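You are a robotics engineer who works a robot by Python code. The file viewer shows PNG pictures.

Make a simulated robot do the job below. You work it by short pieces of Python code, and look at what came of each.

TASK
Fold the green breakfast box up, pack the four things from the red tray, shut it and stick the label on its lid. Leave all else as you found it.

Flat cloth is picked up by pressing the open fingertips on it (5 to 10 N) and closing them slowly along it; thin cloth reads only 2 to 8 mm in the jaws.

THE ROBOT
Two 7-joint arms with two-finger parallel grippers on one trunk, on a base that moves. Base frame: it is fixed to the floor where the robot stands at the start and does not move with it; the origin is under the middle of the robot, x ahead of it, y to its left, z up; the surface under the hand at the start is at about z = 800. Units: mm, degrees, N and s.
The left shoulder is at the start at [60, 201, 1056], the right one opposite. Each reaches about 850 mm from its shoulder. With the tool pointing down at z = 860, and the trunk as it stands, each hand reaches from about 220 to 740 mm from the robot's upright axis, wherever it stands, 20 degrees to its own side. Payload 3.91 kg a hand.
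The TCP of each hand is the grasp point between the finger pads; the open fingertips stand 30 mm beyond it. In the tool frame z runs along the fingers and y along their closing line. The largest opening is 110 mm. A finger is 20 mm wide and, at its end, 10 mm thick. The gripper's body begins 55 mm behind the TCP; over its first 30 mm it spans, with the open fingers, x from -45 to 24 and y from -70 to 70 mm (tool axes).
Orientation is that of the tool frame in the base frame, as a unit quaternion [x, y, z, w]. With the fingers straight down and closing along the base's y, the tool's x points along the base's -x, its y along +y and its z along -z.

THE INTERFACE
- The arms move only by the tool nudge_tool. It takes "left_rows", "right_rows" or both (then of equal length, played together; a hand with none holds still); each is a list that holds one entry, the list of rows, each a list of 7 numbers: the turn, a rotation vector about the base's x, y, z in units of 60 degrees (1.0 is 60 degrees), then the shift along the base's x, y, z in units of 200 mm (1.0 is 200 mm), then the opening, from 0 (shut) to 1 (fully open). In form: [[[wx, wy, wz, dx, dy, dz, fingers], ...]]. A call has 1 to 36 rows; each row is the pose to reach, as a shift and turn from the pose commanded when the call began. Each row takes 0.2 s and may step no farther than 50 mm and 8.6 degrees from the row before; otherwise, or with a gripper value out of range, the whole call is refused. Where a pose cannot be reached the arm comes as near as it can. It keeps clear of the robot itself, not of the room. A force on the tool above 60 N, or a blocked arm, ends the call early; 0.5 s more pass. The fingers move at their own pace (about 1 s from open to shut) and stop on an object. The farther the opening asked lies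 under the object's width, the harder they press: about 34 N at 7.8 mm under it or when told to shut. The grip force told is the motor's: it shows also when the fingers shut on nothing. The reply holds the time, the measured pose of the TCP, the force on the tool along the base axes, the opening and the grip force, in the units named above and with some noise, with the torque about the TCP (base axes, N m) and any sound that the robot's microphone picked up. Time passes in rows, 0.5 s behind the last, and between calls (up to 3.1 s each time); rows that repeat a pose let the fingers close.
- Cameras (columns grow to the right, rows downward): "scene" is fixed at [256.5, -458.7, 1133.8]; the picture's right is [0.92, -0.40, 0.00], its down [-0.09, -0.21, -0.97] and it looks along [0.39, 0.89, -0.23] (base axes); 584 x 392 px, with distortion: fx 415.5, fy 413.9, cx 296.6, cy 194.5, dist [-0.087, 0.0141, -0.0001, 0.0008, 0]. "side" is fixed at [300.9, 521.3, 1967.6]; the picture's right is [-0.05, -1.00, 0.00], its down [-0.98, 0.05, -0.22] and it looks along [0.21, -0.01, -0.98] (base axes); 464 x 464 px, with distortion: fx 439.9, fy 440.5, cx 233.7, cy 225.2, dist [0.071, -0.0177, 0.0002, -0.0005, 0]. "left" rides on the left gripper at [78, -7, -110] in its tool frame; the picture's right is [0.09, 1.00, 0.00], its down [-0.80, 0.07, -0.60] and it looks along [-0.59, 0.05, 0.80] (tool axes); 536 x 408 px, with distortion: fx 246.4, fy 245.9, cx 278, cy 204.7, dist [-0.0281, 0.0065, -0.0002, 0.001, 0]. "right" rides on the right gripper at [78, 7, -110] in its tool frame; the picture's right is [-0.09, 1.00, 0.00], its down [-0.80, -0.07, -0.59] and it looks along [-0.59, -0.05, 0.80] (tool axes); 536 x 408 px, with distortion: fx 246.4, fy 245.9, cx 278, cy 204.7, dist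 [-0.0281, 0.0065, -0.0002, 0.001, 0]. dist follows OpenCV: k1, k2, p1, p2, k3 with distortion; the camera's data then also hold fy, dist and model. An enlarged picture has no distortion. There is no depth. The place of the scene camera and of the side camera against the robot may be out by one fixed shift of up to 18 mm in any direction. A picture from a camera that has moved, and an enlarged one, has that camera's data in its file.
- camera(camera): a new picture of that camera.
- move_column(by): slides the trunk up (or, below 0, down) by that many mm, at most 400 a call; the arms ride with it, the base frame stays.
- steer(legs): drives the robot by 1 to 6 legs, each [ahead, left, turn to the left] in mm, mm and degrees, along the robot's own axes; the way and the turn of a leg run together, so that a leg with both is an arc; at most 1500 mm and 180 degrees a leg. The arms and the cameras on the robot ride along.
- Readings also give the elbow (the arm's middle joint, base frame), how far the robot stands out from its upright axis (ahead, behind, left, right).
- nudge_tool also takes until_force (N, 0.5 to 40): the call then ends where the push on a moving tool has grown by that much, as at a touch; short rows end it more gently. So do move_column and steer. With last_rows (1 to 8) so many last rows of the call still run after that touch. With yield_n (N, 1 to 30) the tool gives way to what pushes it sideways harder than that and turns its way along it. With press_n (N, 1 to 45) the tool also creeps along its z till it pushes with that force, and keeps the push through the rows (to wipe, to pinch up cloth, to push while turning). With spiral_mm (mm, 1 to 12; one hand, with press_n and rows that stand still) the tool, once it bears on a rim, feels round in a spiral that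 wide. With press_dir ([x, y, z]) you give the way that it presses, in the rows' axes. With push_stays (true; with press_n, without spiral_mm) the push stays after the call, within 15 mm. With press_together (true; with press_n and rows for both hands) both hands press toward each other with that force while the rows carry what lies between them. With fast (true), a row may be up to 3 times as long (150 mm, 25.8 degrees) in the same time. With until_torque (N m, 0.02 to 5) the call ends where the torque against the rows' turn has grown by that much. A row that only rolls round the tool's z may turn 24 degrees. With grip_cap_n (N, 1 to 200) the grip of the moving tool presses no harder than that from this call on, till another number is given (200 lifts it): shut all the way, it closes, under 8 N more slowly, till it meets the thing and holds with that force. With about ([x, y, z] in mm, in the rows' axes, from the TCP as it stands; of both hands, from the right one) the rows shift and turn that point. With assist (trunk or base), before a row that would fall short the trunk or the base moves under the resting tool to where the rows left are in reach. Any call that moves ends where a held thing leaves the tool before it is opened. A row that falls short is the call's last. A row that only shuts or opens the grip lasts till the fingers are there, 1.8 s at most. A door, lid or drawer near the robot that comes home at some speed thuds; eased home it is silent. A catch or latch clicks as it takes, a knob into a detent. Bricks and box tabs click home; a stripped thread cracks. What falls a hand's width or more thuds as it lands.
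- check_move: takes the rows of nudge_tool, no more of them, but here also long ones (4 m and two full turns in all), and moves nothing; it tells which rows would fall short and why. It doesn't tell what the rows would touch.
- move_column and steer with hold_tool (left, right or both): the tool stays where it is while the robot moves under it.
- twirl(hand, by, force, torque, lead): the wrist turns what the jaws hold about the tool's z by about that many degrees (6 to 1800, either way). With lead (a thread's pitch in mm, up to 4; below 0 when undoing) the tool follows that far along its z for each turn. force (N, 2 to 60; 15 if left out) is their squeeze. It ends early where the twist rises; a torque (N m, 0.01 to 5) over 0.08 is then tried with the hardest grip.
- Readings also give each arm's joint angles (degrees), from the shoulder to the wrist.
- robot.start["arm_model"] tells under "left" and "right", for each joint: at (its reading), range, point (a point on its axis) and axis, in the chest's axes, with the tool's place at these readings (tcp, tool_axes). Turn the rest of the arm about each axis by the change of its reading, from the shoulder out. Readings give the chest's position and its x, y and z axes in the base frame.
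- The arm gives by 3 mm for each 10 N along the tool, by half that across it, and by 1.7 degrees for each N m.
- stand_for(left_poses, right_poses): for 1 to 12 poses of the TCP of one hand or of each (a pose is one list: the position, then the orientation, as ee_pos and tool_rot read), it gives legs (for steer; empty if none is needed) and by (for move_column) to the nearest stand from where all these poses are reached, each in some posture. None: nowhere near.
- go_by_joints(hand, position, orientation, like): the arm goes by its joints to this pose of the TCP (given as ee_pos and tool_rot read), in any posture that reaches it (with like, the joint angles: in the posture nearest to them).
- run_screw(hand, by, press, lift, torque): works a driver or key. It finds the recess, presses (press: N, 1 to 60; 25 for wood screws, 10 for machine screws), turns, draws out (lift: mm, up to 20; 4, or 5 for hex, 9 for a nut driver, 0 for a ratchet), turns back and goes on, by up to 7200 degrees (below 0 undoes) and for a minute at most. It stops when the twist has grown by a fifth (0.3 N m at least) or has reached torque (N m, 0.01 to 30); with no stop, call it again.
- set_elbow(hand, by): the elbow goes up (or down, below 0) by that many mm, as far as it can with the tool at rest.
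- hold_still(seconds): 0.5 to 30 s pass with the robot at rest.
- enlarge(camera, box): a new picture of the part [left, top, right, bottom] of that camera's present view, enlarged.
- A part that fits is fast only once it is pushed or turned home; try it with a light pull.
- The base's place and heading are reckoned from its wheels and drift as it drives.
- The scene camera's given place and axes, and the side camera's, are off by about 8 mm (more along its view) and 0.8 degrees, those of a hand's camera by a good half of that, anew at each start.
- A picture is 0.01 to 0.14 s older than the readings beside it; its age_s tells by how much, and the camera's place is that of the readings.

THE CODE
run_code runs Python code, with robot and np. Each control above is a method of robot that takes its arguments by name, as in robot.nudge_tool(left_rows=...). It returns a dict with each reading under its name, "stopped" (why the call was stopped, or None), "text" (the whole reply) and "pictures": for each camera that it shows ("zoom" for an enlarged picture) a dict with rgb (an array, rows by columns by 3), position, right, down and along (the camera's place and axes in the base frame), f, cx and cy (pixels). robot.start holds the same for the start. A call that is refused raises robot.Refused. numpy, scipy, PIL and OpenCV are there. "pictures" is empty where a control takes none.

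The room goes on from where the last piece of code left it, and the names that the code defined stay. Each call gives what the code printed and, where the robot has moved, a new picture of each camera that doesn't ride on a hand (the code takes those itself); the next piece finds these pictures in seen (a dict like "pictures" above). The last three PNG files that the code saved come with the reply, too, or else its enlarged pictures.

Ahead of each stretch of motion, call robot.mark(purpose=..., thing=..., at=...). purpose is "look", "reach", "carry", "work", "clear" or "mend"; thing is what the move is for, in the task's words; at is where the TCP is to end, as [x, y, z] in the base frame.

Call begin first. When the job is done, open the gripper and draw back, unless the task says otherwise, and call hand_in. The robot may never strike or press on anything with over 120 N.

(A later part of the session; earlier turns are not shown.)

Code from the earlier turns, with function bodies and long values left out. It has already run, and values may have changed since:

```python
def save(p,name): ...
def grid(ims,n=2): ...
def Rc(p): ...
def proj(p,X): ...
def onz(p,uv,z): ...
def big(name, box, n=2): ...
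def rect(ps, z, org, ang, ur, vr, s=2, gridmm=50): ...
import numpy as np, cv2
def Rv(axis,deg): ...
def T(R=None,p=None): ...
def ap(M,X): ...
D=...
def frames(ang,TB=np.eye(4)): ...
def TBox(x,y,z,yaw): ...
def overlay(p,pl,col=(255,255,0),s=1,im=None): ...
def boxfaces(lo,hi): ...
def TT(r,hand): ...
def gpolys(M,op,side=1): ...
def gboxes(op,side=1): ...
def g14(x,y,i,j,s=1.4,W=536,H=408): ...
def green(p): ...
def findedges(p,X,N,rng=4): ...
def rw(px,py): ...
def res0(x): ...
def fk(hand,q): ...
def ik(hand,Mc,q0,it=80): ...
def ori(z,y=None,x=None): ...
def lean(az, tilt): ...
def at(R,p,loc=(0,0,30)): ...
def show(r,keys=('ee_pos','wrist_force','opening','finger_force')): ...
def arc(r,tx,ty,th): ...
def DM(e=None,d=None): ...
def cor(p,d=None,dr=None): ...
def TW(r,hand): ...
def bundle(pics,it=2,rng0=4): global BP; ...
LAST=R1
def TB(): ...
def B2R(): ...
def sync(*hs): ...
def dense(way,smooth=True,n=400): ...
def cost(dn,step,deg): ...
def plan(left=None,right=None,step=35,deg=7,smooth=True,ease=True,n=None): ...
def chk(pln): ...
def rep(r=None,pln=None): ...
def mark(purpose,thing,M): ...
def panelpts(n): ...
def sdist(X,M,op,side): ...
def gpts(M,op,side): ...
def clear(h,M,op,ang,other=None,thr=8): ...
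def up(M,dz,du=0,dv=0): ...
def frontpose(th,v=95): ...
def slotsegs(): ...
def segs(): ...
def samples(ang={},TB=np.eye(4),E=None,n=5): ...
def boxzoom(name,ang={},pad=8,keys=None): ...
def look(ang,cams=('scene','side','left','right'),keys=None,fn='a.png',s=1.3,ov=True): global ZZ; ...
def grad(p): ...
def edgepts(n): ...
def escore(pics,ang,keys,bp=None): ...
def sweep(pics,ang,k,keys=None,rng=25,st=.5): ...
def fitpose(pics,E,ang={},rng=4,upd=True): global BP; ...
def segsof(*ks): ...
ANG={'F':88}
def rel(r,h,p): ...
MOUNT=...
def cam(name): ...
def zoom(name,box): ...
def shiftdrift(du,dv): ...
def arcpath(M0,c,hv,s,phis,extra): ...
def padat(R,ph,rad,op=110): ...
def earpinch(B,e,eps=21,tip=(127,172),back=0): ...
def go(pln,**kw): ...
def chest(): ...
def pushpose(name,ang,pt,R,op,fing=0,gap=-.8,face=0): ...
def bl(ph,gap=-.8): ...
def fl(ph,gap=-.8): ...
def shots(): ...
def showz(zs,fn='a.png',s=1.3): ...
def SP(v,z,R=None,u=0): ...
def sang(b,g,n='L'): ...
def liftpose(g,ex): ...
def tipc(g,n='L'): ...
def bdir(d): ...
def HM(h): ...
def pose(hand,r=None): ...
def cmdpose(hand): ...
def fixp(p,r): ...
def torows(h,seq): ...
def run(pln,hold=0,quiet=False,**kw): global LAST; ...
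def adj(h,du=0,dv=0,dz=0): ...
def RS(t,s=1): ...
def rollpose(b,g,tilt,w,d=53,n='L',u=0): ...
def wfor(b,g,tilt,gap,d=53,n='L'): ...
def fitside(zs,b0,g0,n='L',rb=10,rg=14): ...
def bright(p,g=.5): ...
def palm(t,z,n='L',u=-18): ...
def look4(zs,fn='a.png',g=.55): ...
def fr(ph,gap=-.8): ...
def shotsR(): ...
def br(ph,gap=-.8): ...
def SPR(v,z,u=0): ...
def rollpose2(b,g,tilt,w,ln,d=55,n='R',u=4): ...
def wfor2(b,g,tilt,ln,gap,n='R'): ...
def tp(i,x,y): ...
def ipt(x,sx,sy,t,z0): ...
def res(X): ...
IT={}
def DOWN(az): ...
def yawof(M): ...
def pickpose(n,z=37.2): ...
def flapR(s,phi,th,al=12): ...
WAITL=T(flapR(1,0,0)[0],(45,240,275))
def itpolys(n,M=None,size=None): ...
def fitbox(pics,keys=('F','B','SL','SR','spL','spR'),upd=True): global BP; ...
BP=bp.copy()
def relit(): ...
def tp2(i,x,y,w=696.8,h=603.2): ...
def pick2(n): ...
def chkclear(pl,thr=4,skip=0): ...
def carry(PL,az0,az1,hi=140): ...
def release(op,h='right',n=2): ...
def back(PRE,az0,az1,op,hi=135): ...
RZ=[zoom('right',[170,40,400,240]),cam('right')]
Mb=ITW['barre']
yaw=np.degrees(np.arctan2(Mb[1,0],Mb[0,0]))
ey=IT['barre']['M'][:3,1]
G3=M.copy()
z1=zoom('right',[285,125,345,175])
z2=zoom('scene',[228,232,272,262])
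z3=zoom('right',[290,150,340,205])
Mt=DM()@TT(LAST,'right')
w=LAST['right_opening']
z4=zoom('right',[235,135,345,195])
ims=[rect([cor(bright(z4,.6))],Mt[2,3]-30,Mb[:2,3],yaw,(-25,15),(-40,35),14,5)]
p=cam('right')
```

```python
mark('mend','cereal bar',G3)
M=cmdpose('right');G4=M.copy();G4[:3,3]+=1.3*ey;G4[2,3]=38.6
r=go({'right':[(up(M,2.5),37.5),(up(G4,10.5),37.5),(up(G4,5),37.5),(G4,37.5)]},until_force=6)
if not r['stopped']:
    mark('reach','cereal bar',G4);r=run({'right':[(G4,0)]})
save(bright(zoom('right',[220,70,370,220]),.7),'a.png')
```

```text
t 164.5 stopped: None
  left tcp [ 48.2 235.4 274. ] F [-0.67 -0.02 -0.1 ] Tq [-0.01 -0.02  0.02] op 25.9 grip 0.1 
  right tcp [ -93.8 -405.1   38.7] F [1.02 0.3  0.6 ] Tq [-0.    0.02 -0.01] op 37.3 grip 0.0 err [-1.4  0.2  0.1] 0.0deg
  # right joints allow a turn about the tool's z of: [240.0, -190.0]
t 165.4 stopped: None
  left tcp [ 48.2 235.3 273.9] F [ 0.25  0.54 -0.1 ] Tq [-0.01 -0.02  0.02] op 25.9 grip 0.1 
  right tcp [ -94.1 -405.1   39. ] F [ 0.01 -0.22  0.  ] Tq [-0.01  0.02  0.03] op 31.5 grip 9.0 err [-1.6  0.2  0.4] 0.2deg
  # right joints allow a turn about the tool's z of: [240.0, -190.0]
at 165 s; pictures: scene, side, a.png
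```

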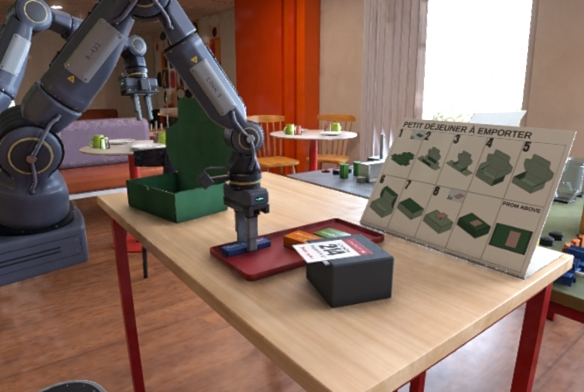

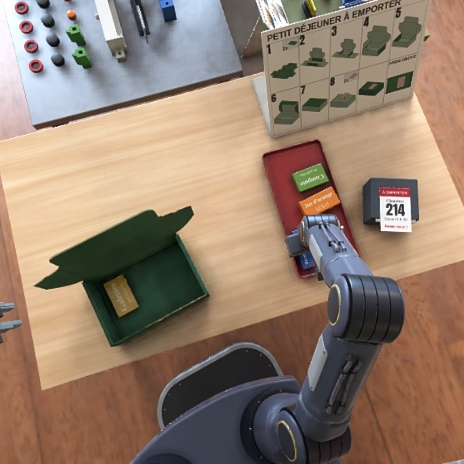

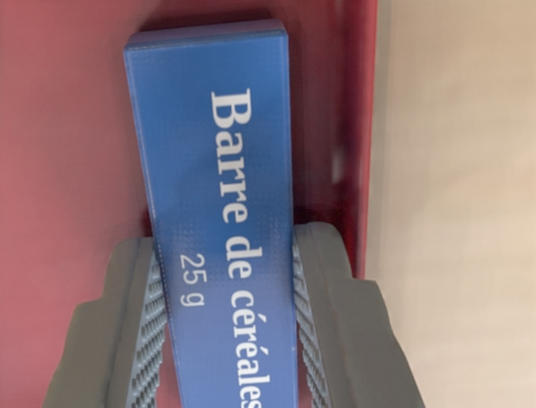

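```python
z=zoom('side',[78,245,178,345])
def topv(z,zz,ur=(-100,100),vr=(-135,135),s=4,g=.55): return rect([cor(bright(z,g))],BP[2]+zz,BP[:2],BP[3],ur,vr,s,20)
zz=big('side',[75,225,215,355],2)
def topv2(zs,zz,ur=(-100,100),vr=(-135,135),s=4,g=.55): return rect([cor(bright(z,g)) for z in zs],BP[2]+zz,BP[:2],BP[3],ur,vr,s,20)
save(topv2(zz,16),'a.png');save(topv2(zz,79.5),'b.png')
```

```text
at 165 s; pictures: a.png, b.png
```

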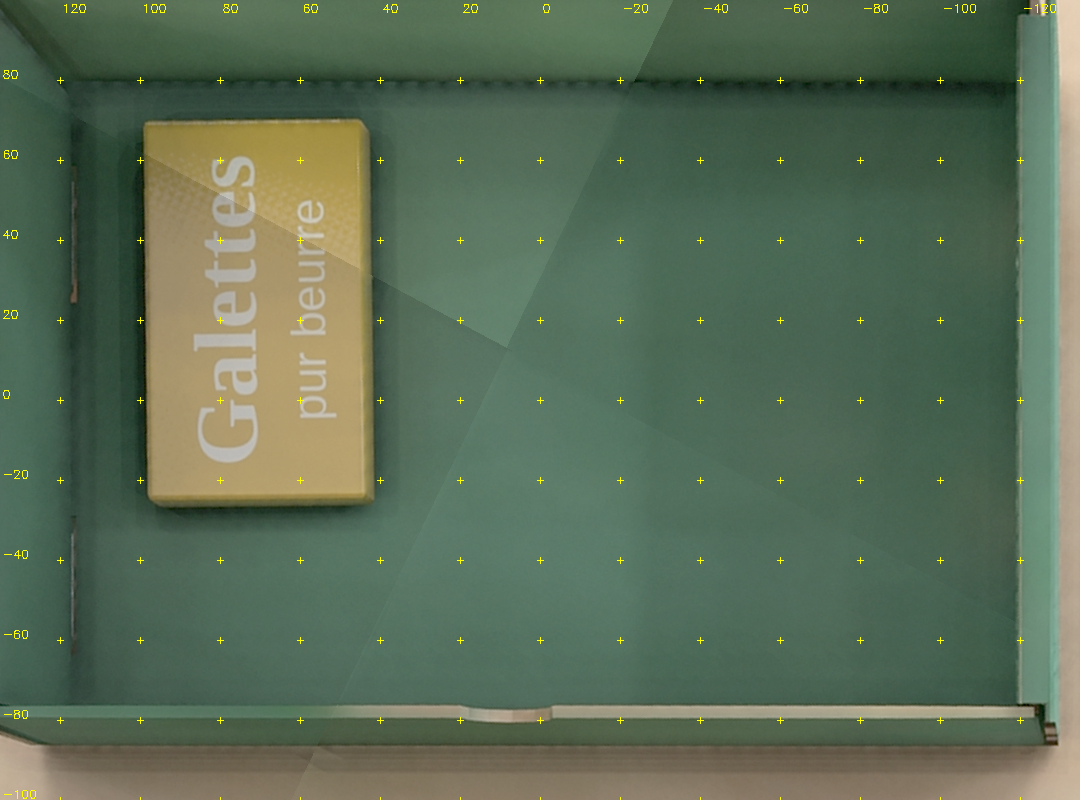

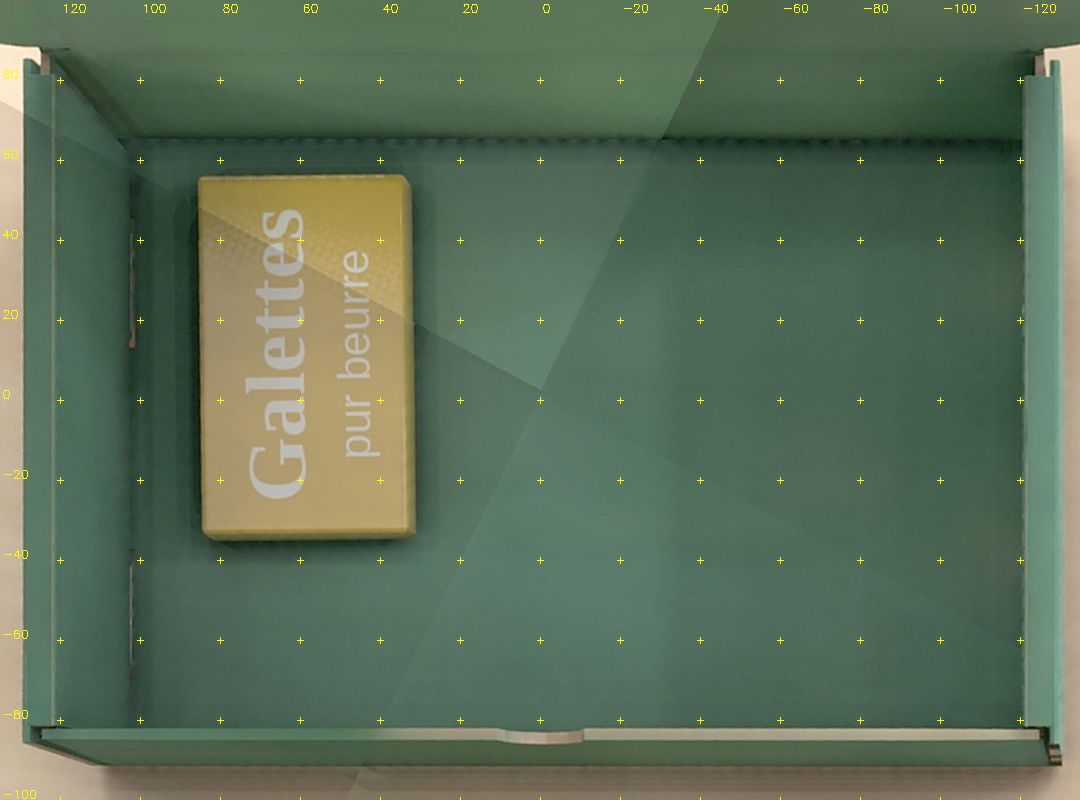

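```python
ANG.update(B=86.5,lid=0,SL=89,SR=89)
PL=T(DOWN(270),(-45,8,37.2))
way=carry(PL,167.6,270);way[3]=T(DOWN(266),(-47,-16,130));way[2]=T(DOWN(225),(-72,-230,138))
pl=plan(right=way,step=42,deg=8);print(len(pl['right']));chkclear(pl,3)
mark('carry','cereal bar',PL);r=go(pl)
look4([cam('right'),zoom('side',[60,215,220,360])])
```

```text
17
t 169.4 stopped: None
  left tcp [ 48.2 237.3 274.8] F [-0.13 -0.27  0.5 ] Tq [ 0.02 -0.01 -0.02] op 25.9 grip 0.1 
  right tcp [-45.4   9.1  39.9] F [-0.66 -0.47 -0.1 ] Tq [-0.02 -0.   -0.02] op 31.5 grip 9.1 err [-0.4  1.1  2.7] 0.5deg
  # right joints allow a turn about the tool's z of: [280.0, -160.0]
at 169 s; pictures: scene, side, a.png
```

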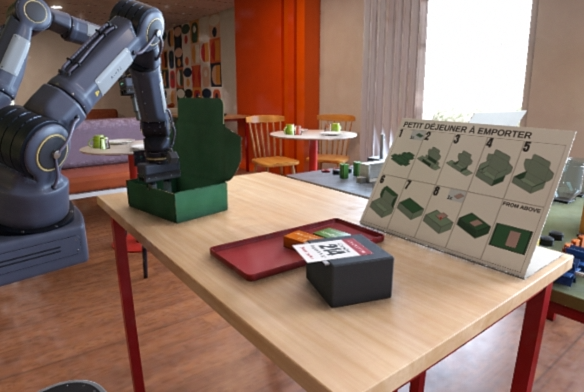

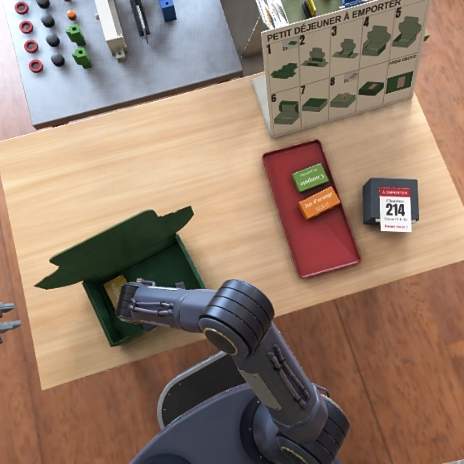

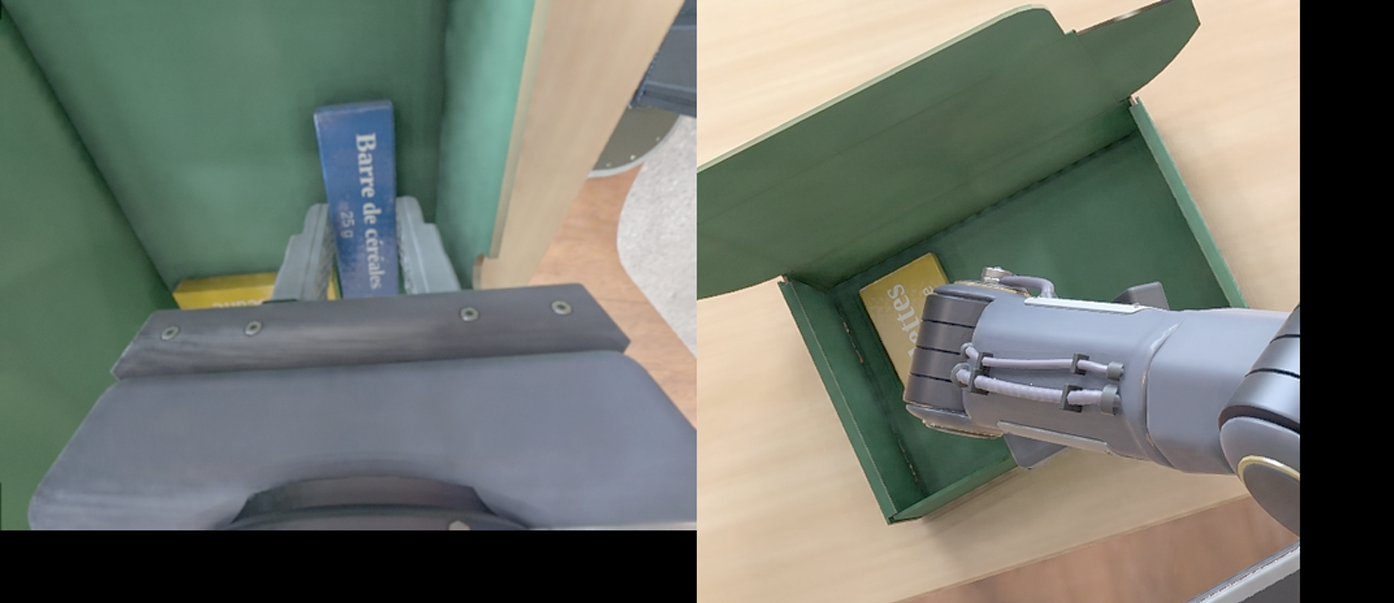

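```python
def pick2(n): return up(pickpose(n),0,-0.8,-2.3)
M=up(cmdpose('right'),-2.2)
mark('clear','cereal bar',M);r=run({'right':[(M,0),(M,37),(M,37)]},quiet=True);print(r['right_opening'],r['stopped'],pose('right')[:3,3].round(1))
PJ=up(pick2('jus'),52)
M=cmdpose('right')
way=[(up(M,62),37),(T(DOWN(262),(-45,-12,128)),37),(T(DOWN(180),(-45,-250,140)),48),(T(DOWN(100),(-12,-470,115)),58),(PJ,60)]
pl=plan(right=way,step=42,deg=8.3);print(len(pl['right']));chkclear(pl,3)
mark('reach','orange juice',PJ);r=go(pl)
RZ=[zoom('right',[170,40,400,240]),cam('right')]
allp=sum([itpolys(n,up(IT[n]['M'],0,-.8,-2.3)) for n in ('jus','compote')],[])
save(grid([overlay(cor(z),allp,s=1.3) for z in RZ]),'a.png')
```

```text
37.5 None [-44.9   7.6  37.7]
25
NOT RUN: right hand would fall short: row 25 (row 25: joint 7 at its end (1 is at the shoulder); short by 4.0 mm and 94.0 degrees; another posture of the arm reaches the last pose; with assist the robot looks for a place from which the rows are in reach)
at 171 s; pictures: scene, side, a.png
```

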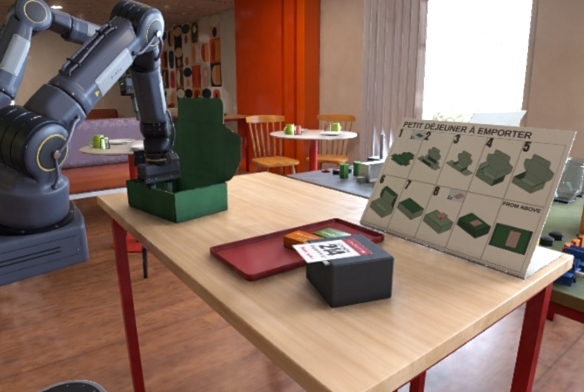

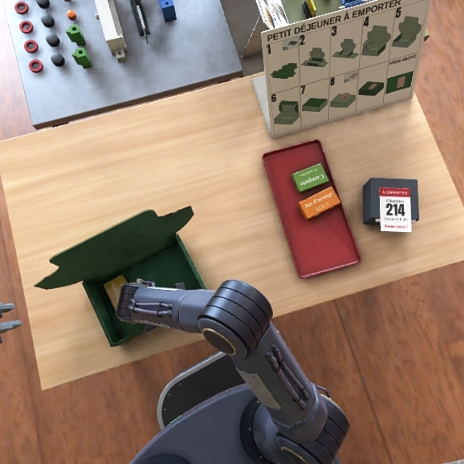

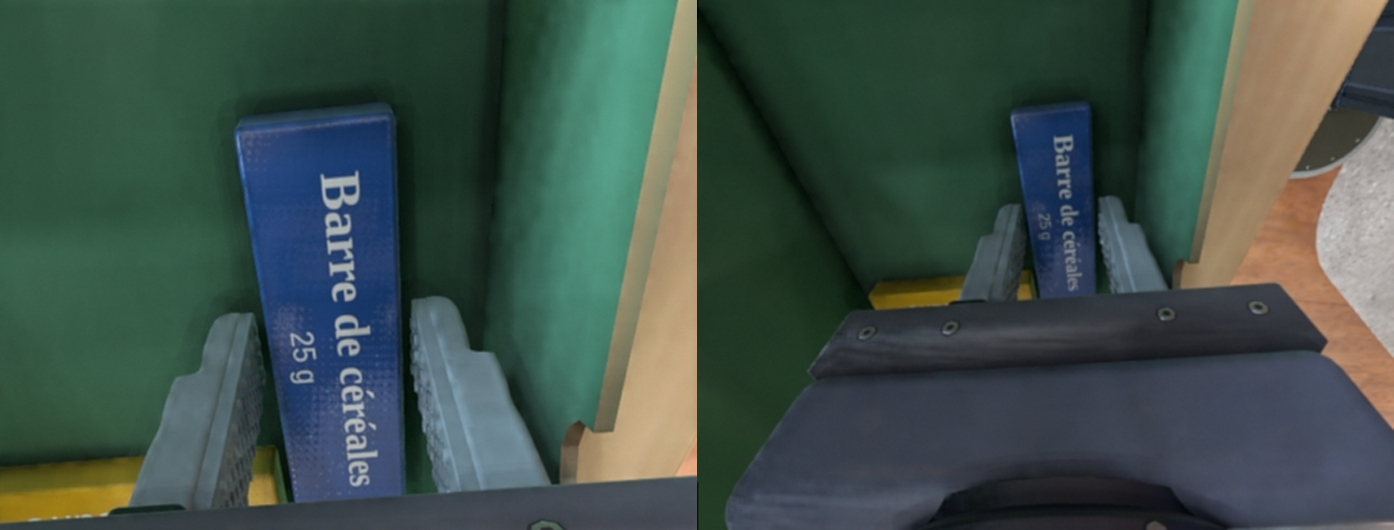

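```python
GJ=pick2('jus');GJ[:3,:3]=DOWN(yawof(IT['jus']['M'])+270);PJ=up(GJ,52)
M=cmdpose('right')
way=[(up(M,62),37),(T(DOWN(270),(-45,-12,128)),37),(T(DOWN(269),(-35,-250,140)),48),(T(DOWN(268.6),(-12,-465,118)),58),(PJ,60)]
pl=plan(right=way,step=45,deg=8.3);print(len(pl['right']));chkclear(pl,3)
mark('reach','orange juice',PJ);r=go(pl)
RZ=[zoom('right',[170,40,400,240]),cam('right')]
allp=sum([itpolys(n,up(IT[n]['M'],0,-.8,-2.3)) for n in ('jus','compote')],[])
save(grid([overlay(cor(z),allp,s=1.3) for z in RZ]),'a.png')
```

```text
15
t 174.7 stopped: None
  left tcp [ 47.9 235.4 275.7] F [ 0.02 -0.67  0.5 ] Tq [-0.03 -0.01  0.  ] op 25.9 grip 0.1 
  right tcp [  -7.5 -503.4   90.8] F [ 0.1  -0.49  0.  ] Tq [ 0.    0.01 -0.01] op 59.6 grip 0.0 err [-0.5 -0.3  1.6] 0.2deg
  # right joints allow a turn about the tool's z of: [330.0, -70.0]
at 175 s; pictures: scene, side, a.png
```

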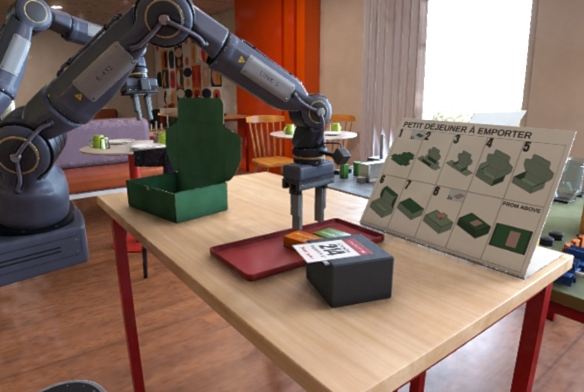

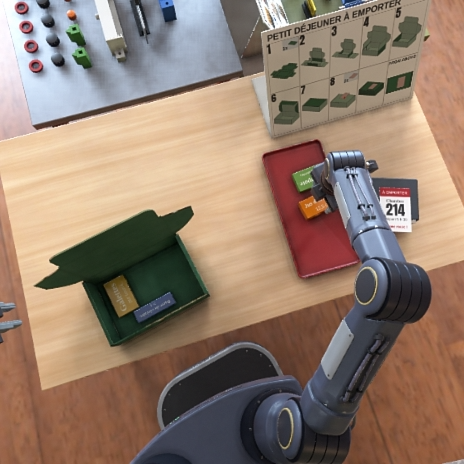

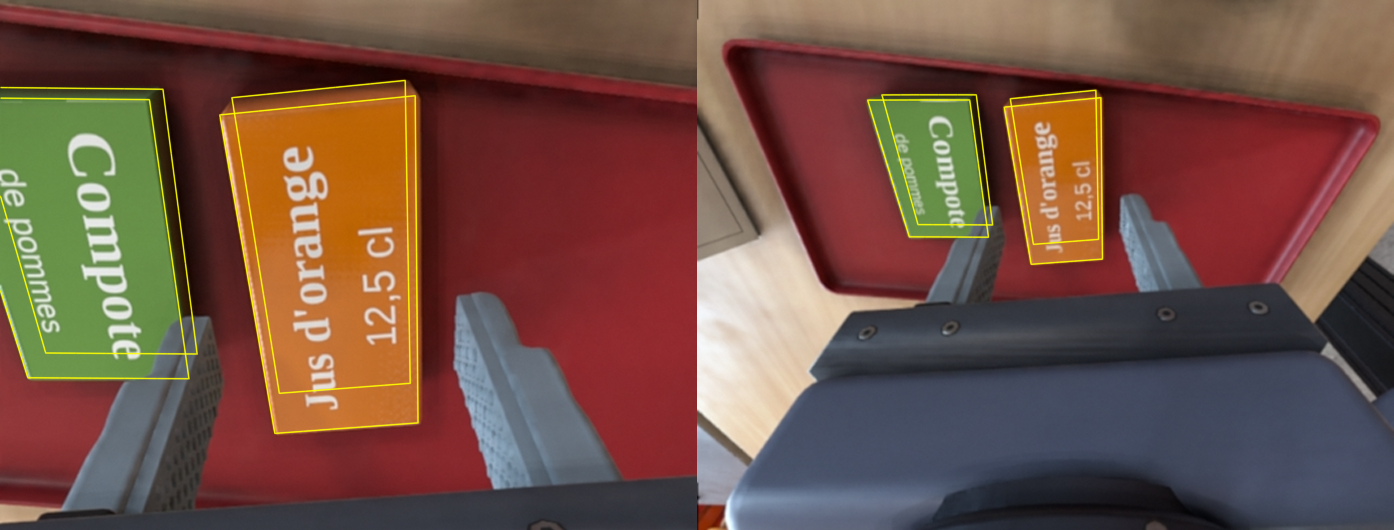

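```python
G=up(GJ,1.5);mark('reach','orange juice',G)
pl=plan(right=[(G,60)],step=25);pl['right']+=[(G,60),(G,0)]
r=go(pl,grip_cap_n=14);zp=pose('right')[2,3]
if not r['stopped'] and 45<r['right_opening']<53:
    PL=T(DOWN(180),(22,-72,zp-1.2-1.5));M=cmdpose('right')
    way=[up(M,45),T(DOWN(262),(-10,-480,115)),T(DOWN(218),(-20,-270,142)),T(DOWN(182),(14,-92,136)),up(PL,68),PL]
    pl=plan(right=way,step=42,deg=8);print(len(pl['right']));chkclear(pl,3)
    mark('carry','orange juice',PL);r=go(pl)
look4([cam('right'),zoom('side',[60,215,220,360])])
```

```text
t 177.0 stopped: None
  left tcp [ 47.8 235.3 275.7] F [ 1.12 -0.19  0.3 ] Tq [ 0.03 -0.01 -0.01] op 25.9 grip 0.0 
  right tcp [  -6.6 -503.1   39.9] F [ 0.07 -0.8   0.6 ] Tq [-0.1   0.02  0.  ] op 49.6 grip 13.5 err [0.4 0.1 1.2] 0.3deg
  # right joints allow a turn about the tool's z of: [330.0, -70.0]
16
t 180.7 stopped: None
  left tcp [ 48.9 235.5 275.1] F [-0.01  0.22  0.  ] Tq [ 0.01 -0.03  0.  ] op 25.9 grip 0.0 
  right tcp [ 21.2 -72.3  38.2] F [-0.89 -0.25  1.5 ] Tq [0.07 0.08 0.03] op 49.6 grip 13.5 err [-0.8 -0.3  1. ] 0.4deg
  # right joints allow a turn about the tool's z of: [200.0, -230.0]
at 181 s; pictures: scene, side, a.png
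```

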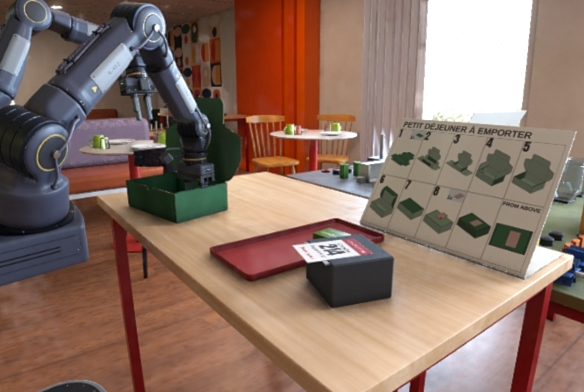

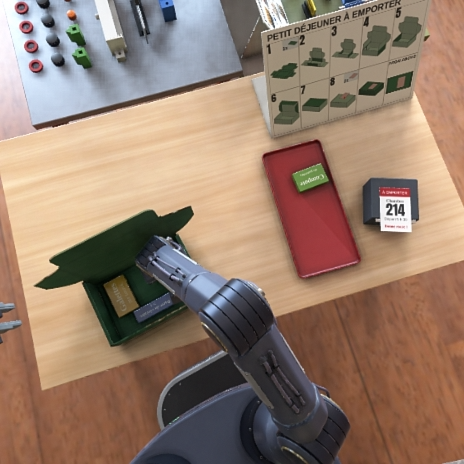

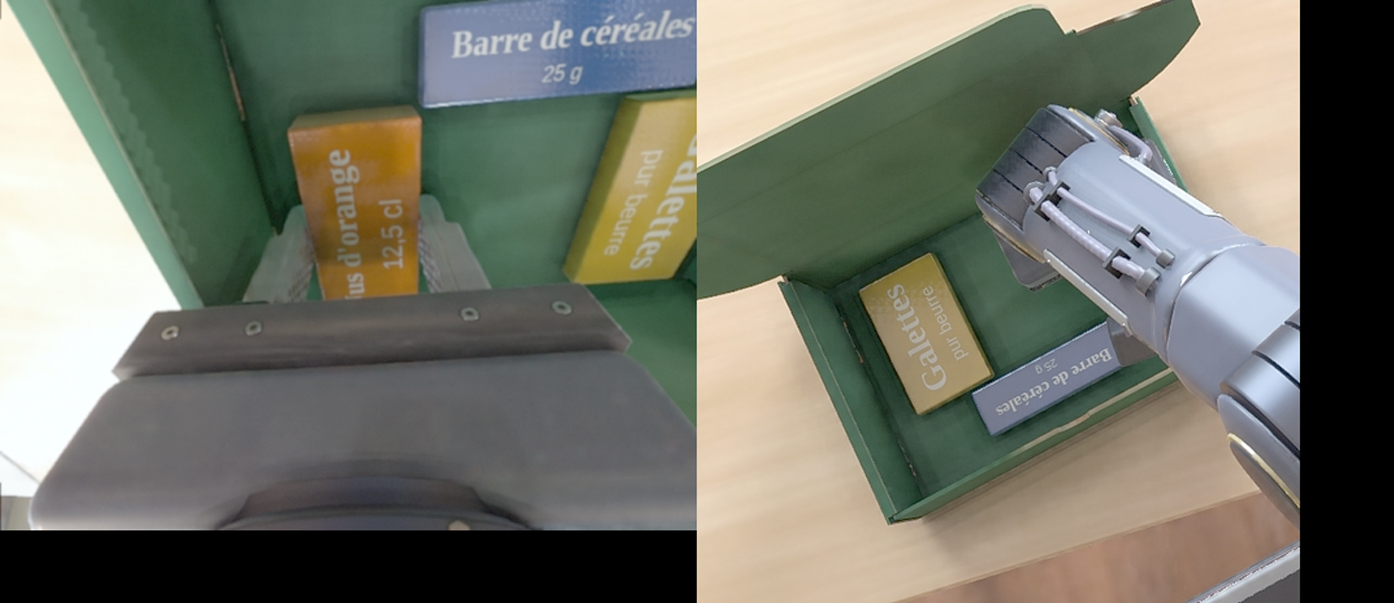

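```python
print([ap(np.linalg.inv(TB()),onz(cor(cam('side')),uv,800)[0]).round(0) for uv in [(272,137),(412,100)]])
mark('clear','orange juice',cmdpose('right'));r=release(56.5);print(r['right_opening'],r['stopped'])
G=up(pick2('compote'),1.0);M=cmdpose('right')
way=[(up(M,66),56.5),(T(DOWN(176),(16,-92,134)),56.5),(T(DOWN(135),(5,-280,142)),62),(T(DOWN(88),(60,-495,112)),68),(up(G,42),68),(G,68)]
pl=plan(right=way,step=42,deg=8);print(len(pl['right']));chkclear(pl,3)
pl['right']+=[(G,68),(G,0)]
mark('reach','compote',G);r=go(pl,grip_cap_n=12);zp=pose('right')[2,3]
save(cam('right'),'a.png')
```

```text
[array([ 226., -488.,    1.]), array([ 134., -892.,    1.])]
57.0 None
17
t 188.0 stopped: None
  left tcp [ 47.4 234.9 274.1] F [ 0.05 -0.13 -0.8 ] Tq [ 0.   -0.01 -0.01] op 25.9 grip 0.0 
  right tcp [  64.9 -520.9   37.6] F [ 0.71  0.34 -0.5 ] Tq [-0.02 -0.05 -0.01] op 54.7 grip 9.8 err [-1.4 -1.6 -0.6] 0.5deg
  # right joints allow a turn about the tool's z of: [130.0, -250.0]
at 188 s; pictures: scene, side, a.png
```

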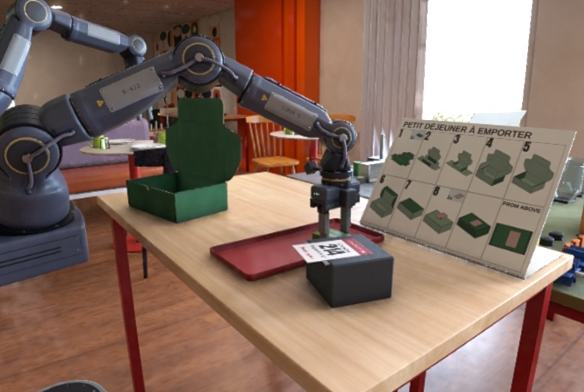

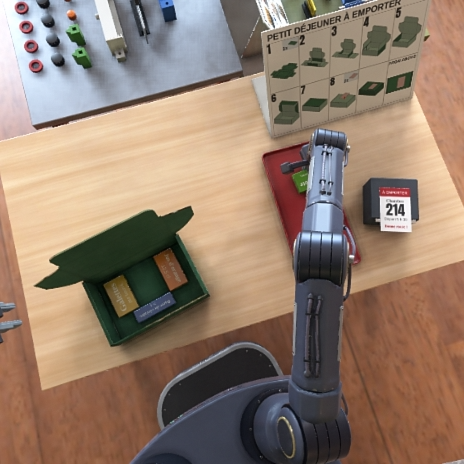

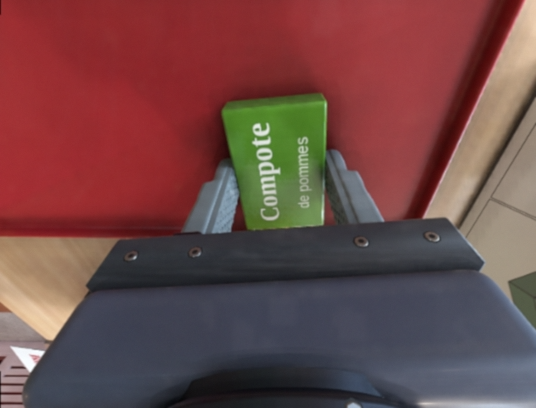

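```python
LZ=[zoom('scene',[150,90,250,157]),zoom('scene',[150,130,250,197]),zoom('side',[25,225,115,315]),zoom('side',[115,190,205,280]),zoom('left',[230,110,370,260])]
PL=T(DOWN(180),(25,-1.8,zp-1.2-1.3));M=cmdpose('right')
way=[up(M,45),T(DOWN(90),(55,-492,115)),T(DOWN(135),(0,-270,142)),T(DOWN(178),(16,-26,136)),up(PL,68),PL]
pl=plan(right=way,step=42,deg=8);print(len(pl['right']));chkclear(pl,3)
mark('carry','compote',PL);r=go(pl)
look4([cam('right'),zoom('side',[60,215,220,360])])
print(sweep(LZ,ANG,'lid',['lid','tuck','fL','fR'],rng=6),ANG['B'])
for k in ('tuck','fL','fR'): print(k,sweep(LZ,ANG,k,rng=8))
showz([bright(z,.6) for z in LZ[:4]],'b.png')
```

```text
18
right 17 [25. -2. 35.] ['base/f+tip 2.1', 'base/f-tip 2.1']
t 192.5 stopped: None
  left tcp [ 48.6 236.3 273.2] F [ 0.52 -0.79 -0.8 ] Tq [ 0.    0.   -0.02] op 25.9 grip 0.0 
  right tcp [23.7 -2.1 38. ] F [ 0.34  0.5  -0.9 ] Tq [-0.02 -0.   -0.04] op 54.7 grip 10.0 err [-1.3 -0.3  2.9] 0.2deg
  # right joints allow a turn about the tool's z of: [190.0, -230.0]
(1.0, 472.2, 177.7) 86.5
tuck (-1.0, 194.4, 97.7)
fL (0.0, 147.7, 60.4)
fR (-0.5, 167.8, 94.6)
at 193 s; pictures: scene, side, a.png, b.png
```

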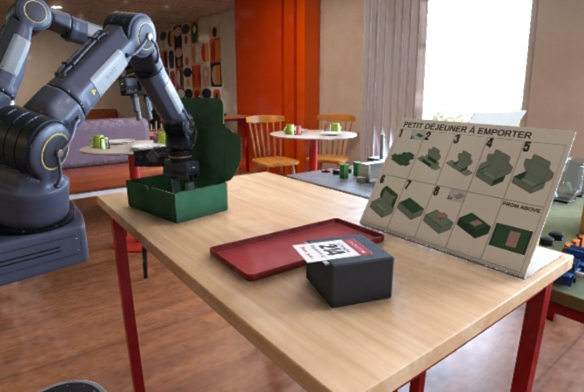

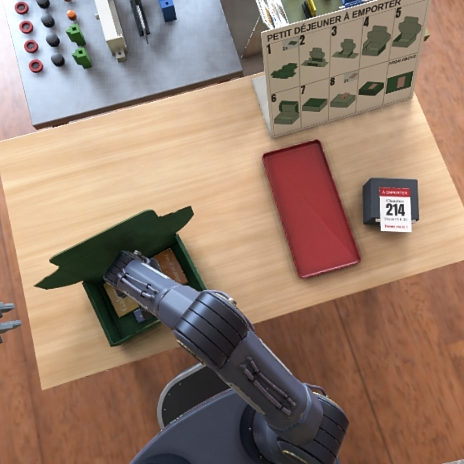

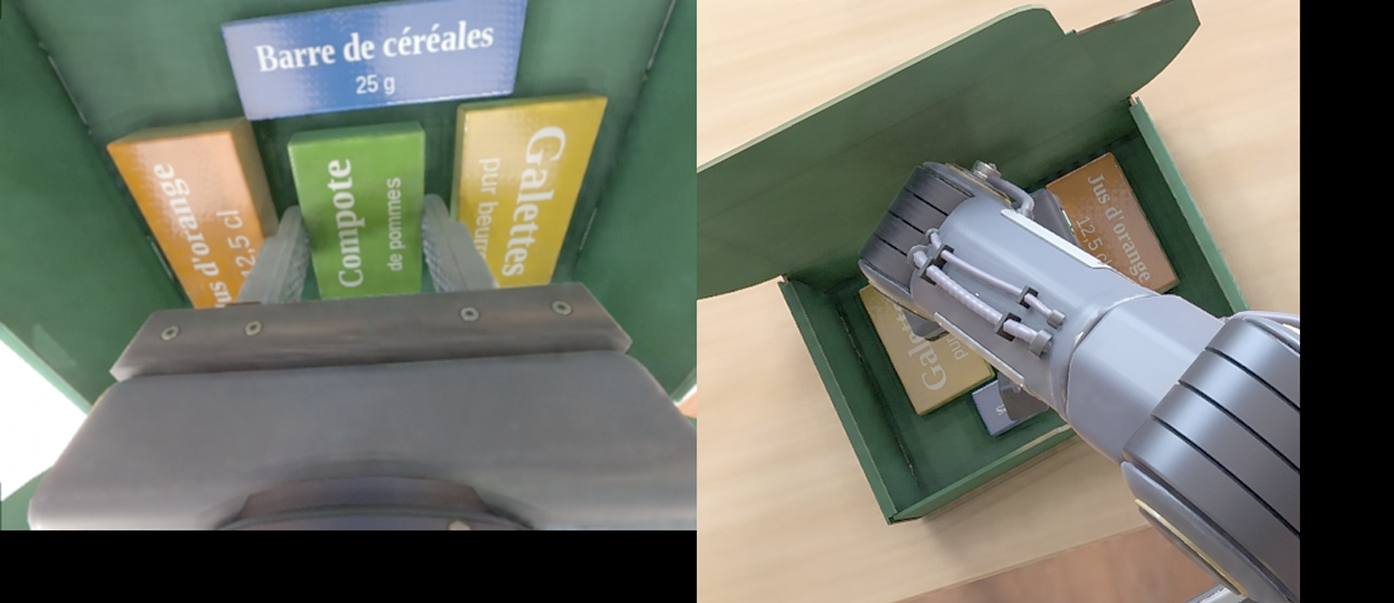

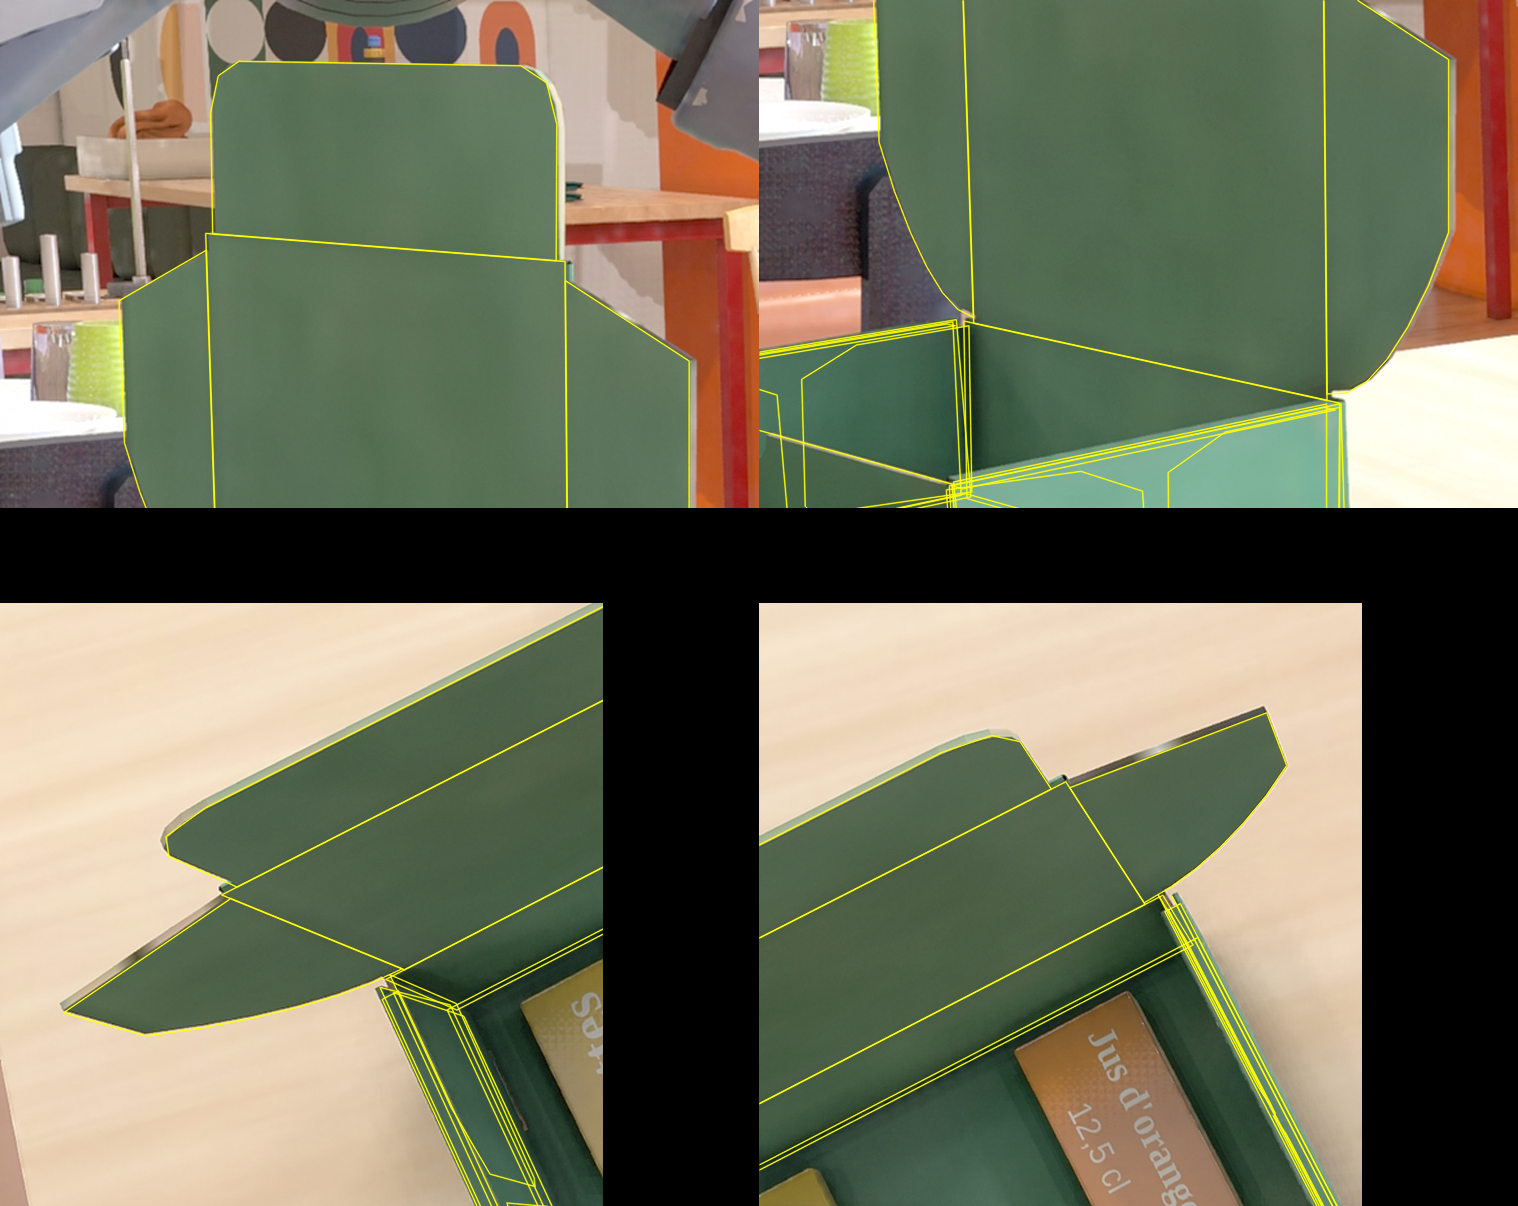

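```python
ANG.update(B=87.3,lid=0,tuck=-.5,fL=0,fR=0)
UL=D['a']+D['H']
def lang(th=None,phi=None,psi=None,B=None):
    a=dict(ANG)
    if B is not None: a['B']=B
    if th is not None: a['lid']=th+90-a['B']
    if phi is not None: a['fL']=a['fR']=phi
    if psi is not None: a['tuck']=psi
    return a
def flappose(s,ang,al=14,ss=139,d=47,back=0):
    Fm=frames(ang)['fL' if s>0 else 'fR'];c,sn=np.cos(np.radians(al)),np.sin(np.radians(al))
    R=ori((-c,-s*sn,0),x=(0,s,0));return Fm@T(R,np.array([UL+ss,s*(D['lw']+d),1.5])-back*R[:,2])
def tuckpose(ang,x=45,ov=20,be=90,back=0,camside=1):
    Fm=frames(ang)['tuck'];z=np.array([-np.cos(np.radians(be)),np.sin(np.radians(be)),0]);R=ori(z,x=(camside,camside*1e-3,0))
    return Fm@at(R,np.array([D['l1']+x,-D['tw']+ov,1.5])-back*z)
for nm,a in [('flat',lang()),('45',lang(phi=45)),('96',lang(phi=96)),('th25',lang(25,96)),('th45',lang(45,93)),('th50',lang(50,93))]:
    for h,s in(('left',1),('right',-1)):
        M=flappose(s,a);print(nm,h,M[:3,3].round(0),'wrist',ap(M,[0,0,-205]).round(0),[c for c in clear(h,M,3,a,thr=14) if not c.startswith('f') or 'tip' not in c and 'mid' not in c])
def longchk(**k):
    return robot.check_move(**{h+'_rows':torows(h,[(M,20) for M in v]) for h,v in k.items()})['text']
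seqA=[lang(),lang(phi=30),lang(phi=60),lang(phi=96),lang(15,96),lang(30,95),lang(40,93),lang(45,93),lang(50,93)]
print(longchk(left=[WAITL]+[flappose(1,a) for a in seqA],right=[T(DOWN(220),(0,-100,200))]+[flappose(-1,a) for a in seqA]))
```

```text
flat left [ 94. 164. 218.] wrist [103. 214. 417.] []
flat right [  94. -164.  218.] wrist [ 103. -214.  417.] []
45 left [ 60. 150. 220.] wrist [ 35. 186. 420.] []
45 right [  60. -150.  220.] wrist [  35. -186.  420.] []
96 left [ 47. 112. 220.] wrist [  7. 107. 421.] ['tuck/addon 13.9']
96 right [  47. -112.  220.] wrist [   7. -107.  421.] []
th25 left [-14. 112. 186.] wrist [-143.  107.  345.] ['tuck/addon 13.9']
th25 right [ -14. -112.  186.] wrist [-143. -107.  345.] []
th45 left [-44. 115. 145.] wrist [-220.  112.  250.] []
th45 right [ -44. -115.  145.] wrist [-220. -112.  250.] []
th50 left [-50. 115. 133.] wrist [-234.  112.  223.] []
th50 right [ -50. -115.  133.] wrist [-234. -112.  223.] []
every row is in reach
at 193 s; pictures: scene, side
```

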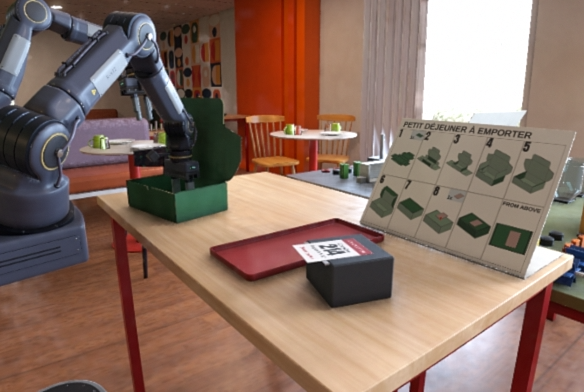

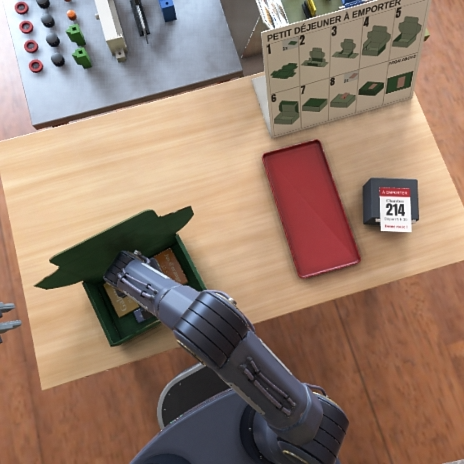

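```python
M=up(cmdpose('right'),-1.5)
mark('clear','compote',M);r=run({'right':[(M,0),(M,61),(M,61)]},quiet=True);print(r['right_opening'],r['stopped'],pose('right')[:3,3].round(1))
a=lang();PRL=flappose(1,a,back=48);PRR=flappose(-1,a,back=48)
way=[(up(M,75),61),(T(DOWN(195),(0,-60,185)),50),(T(Rv((0,0,1),-25)@PRR[:3,:3],(25,-190,270)),34),(T(PRR[:3,:3],(80,-186,284)),28),(PRR,26)]
pl=plan(right=way,left=[(T(PRL[:3,:3],(82,196,282)),26),(PRL,26)],step=42,deg=8);print(len(pl['right']));chkclear(pl,10,4)
print(min(sdist(gpts(L[0],L[1],1),R_[0],R_[1],-1).min() for L,R_ in zip(pl['left'],pl['right'])))
mark('reach','side flaps of the lid',PRR);r=go(pl)
zs=[zoom('scene',[140,60,270,150]),zoom('side',[60,215,220,360]),zoom('right',[200,90,370,250]),zoom('left',[220,90,390,250])]
showz([bright(z,.6) for z in zs])
```

```text
60.8 None [24.3 -2.1 34.9]
16
154.4056444704238
t 198.3 stopped: None
  left tcp [ 97.4 176.5 263. ] F [-0.51  0.57  1.3 ] Tq [0.   0.   0.01] op 25.9 grip 0.2 err [ 1.6  0.7 -1.8] 0.4deg
  right tcp [  95.9 -177.1  266.5] F [-0.89 -0.03  0.3 ] Tq [ 0.03 -0.01 -0.02] op 25.7 grip 0.1 err [ 0.1 -1.3  1.7] 0.4deg
  # left joints allow a turn about the tool's z of: [90.0, -280.0]
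  # right joints allow a turn about the tool's z of: [280.0, -100.0]
at 198 s; pictures: scene, side, a.png
```

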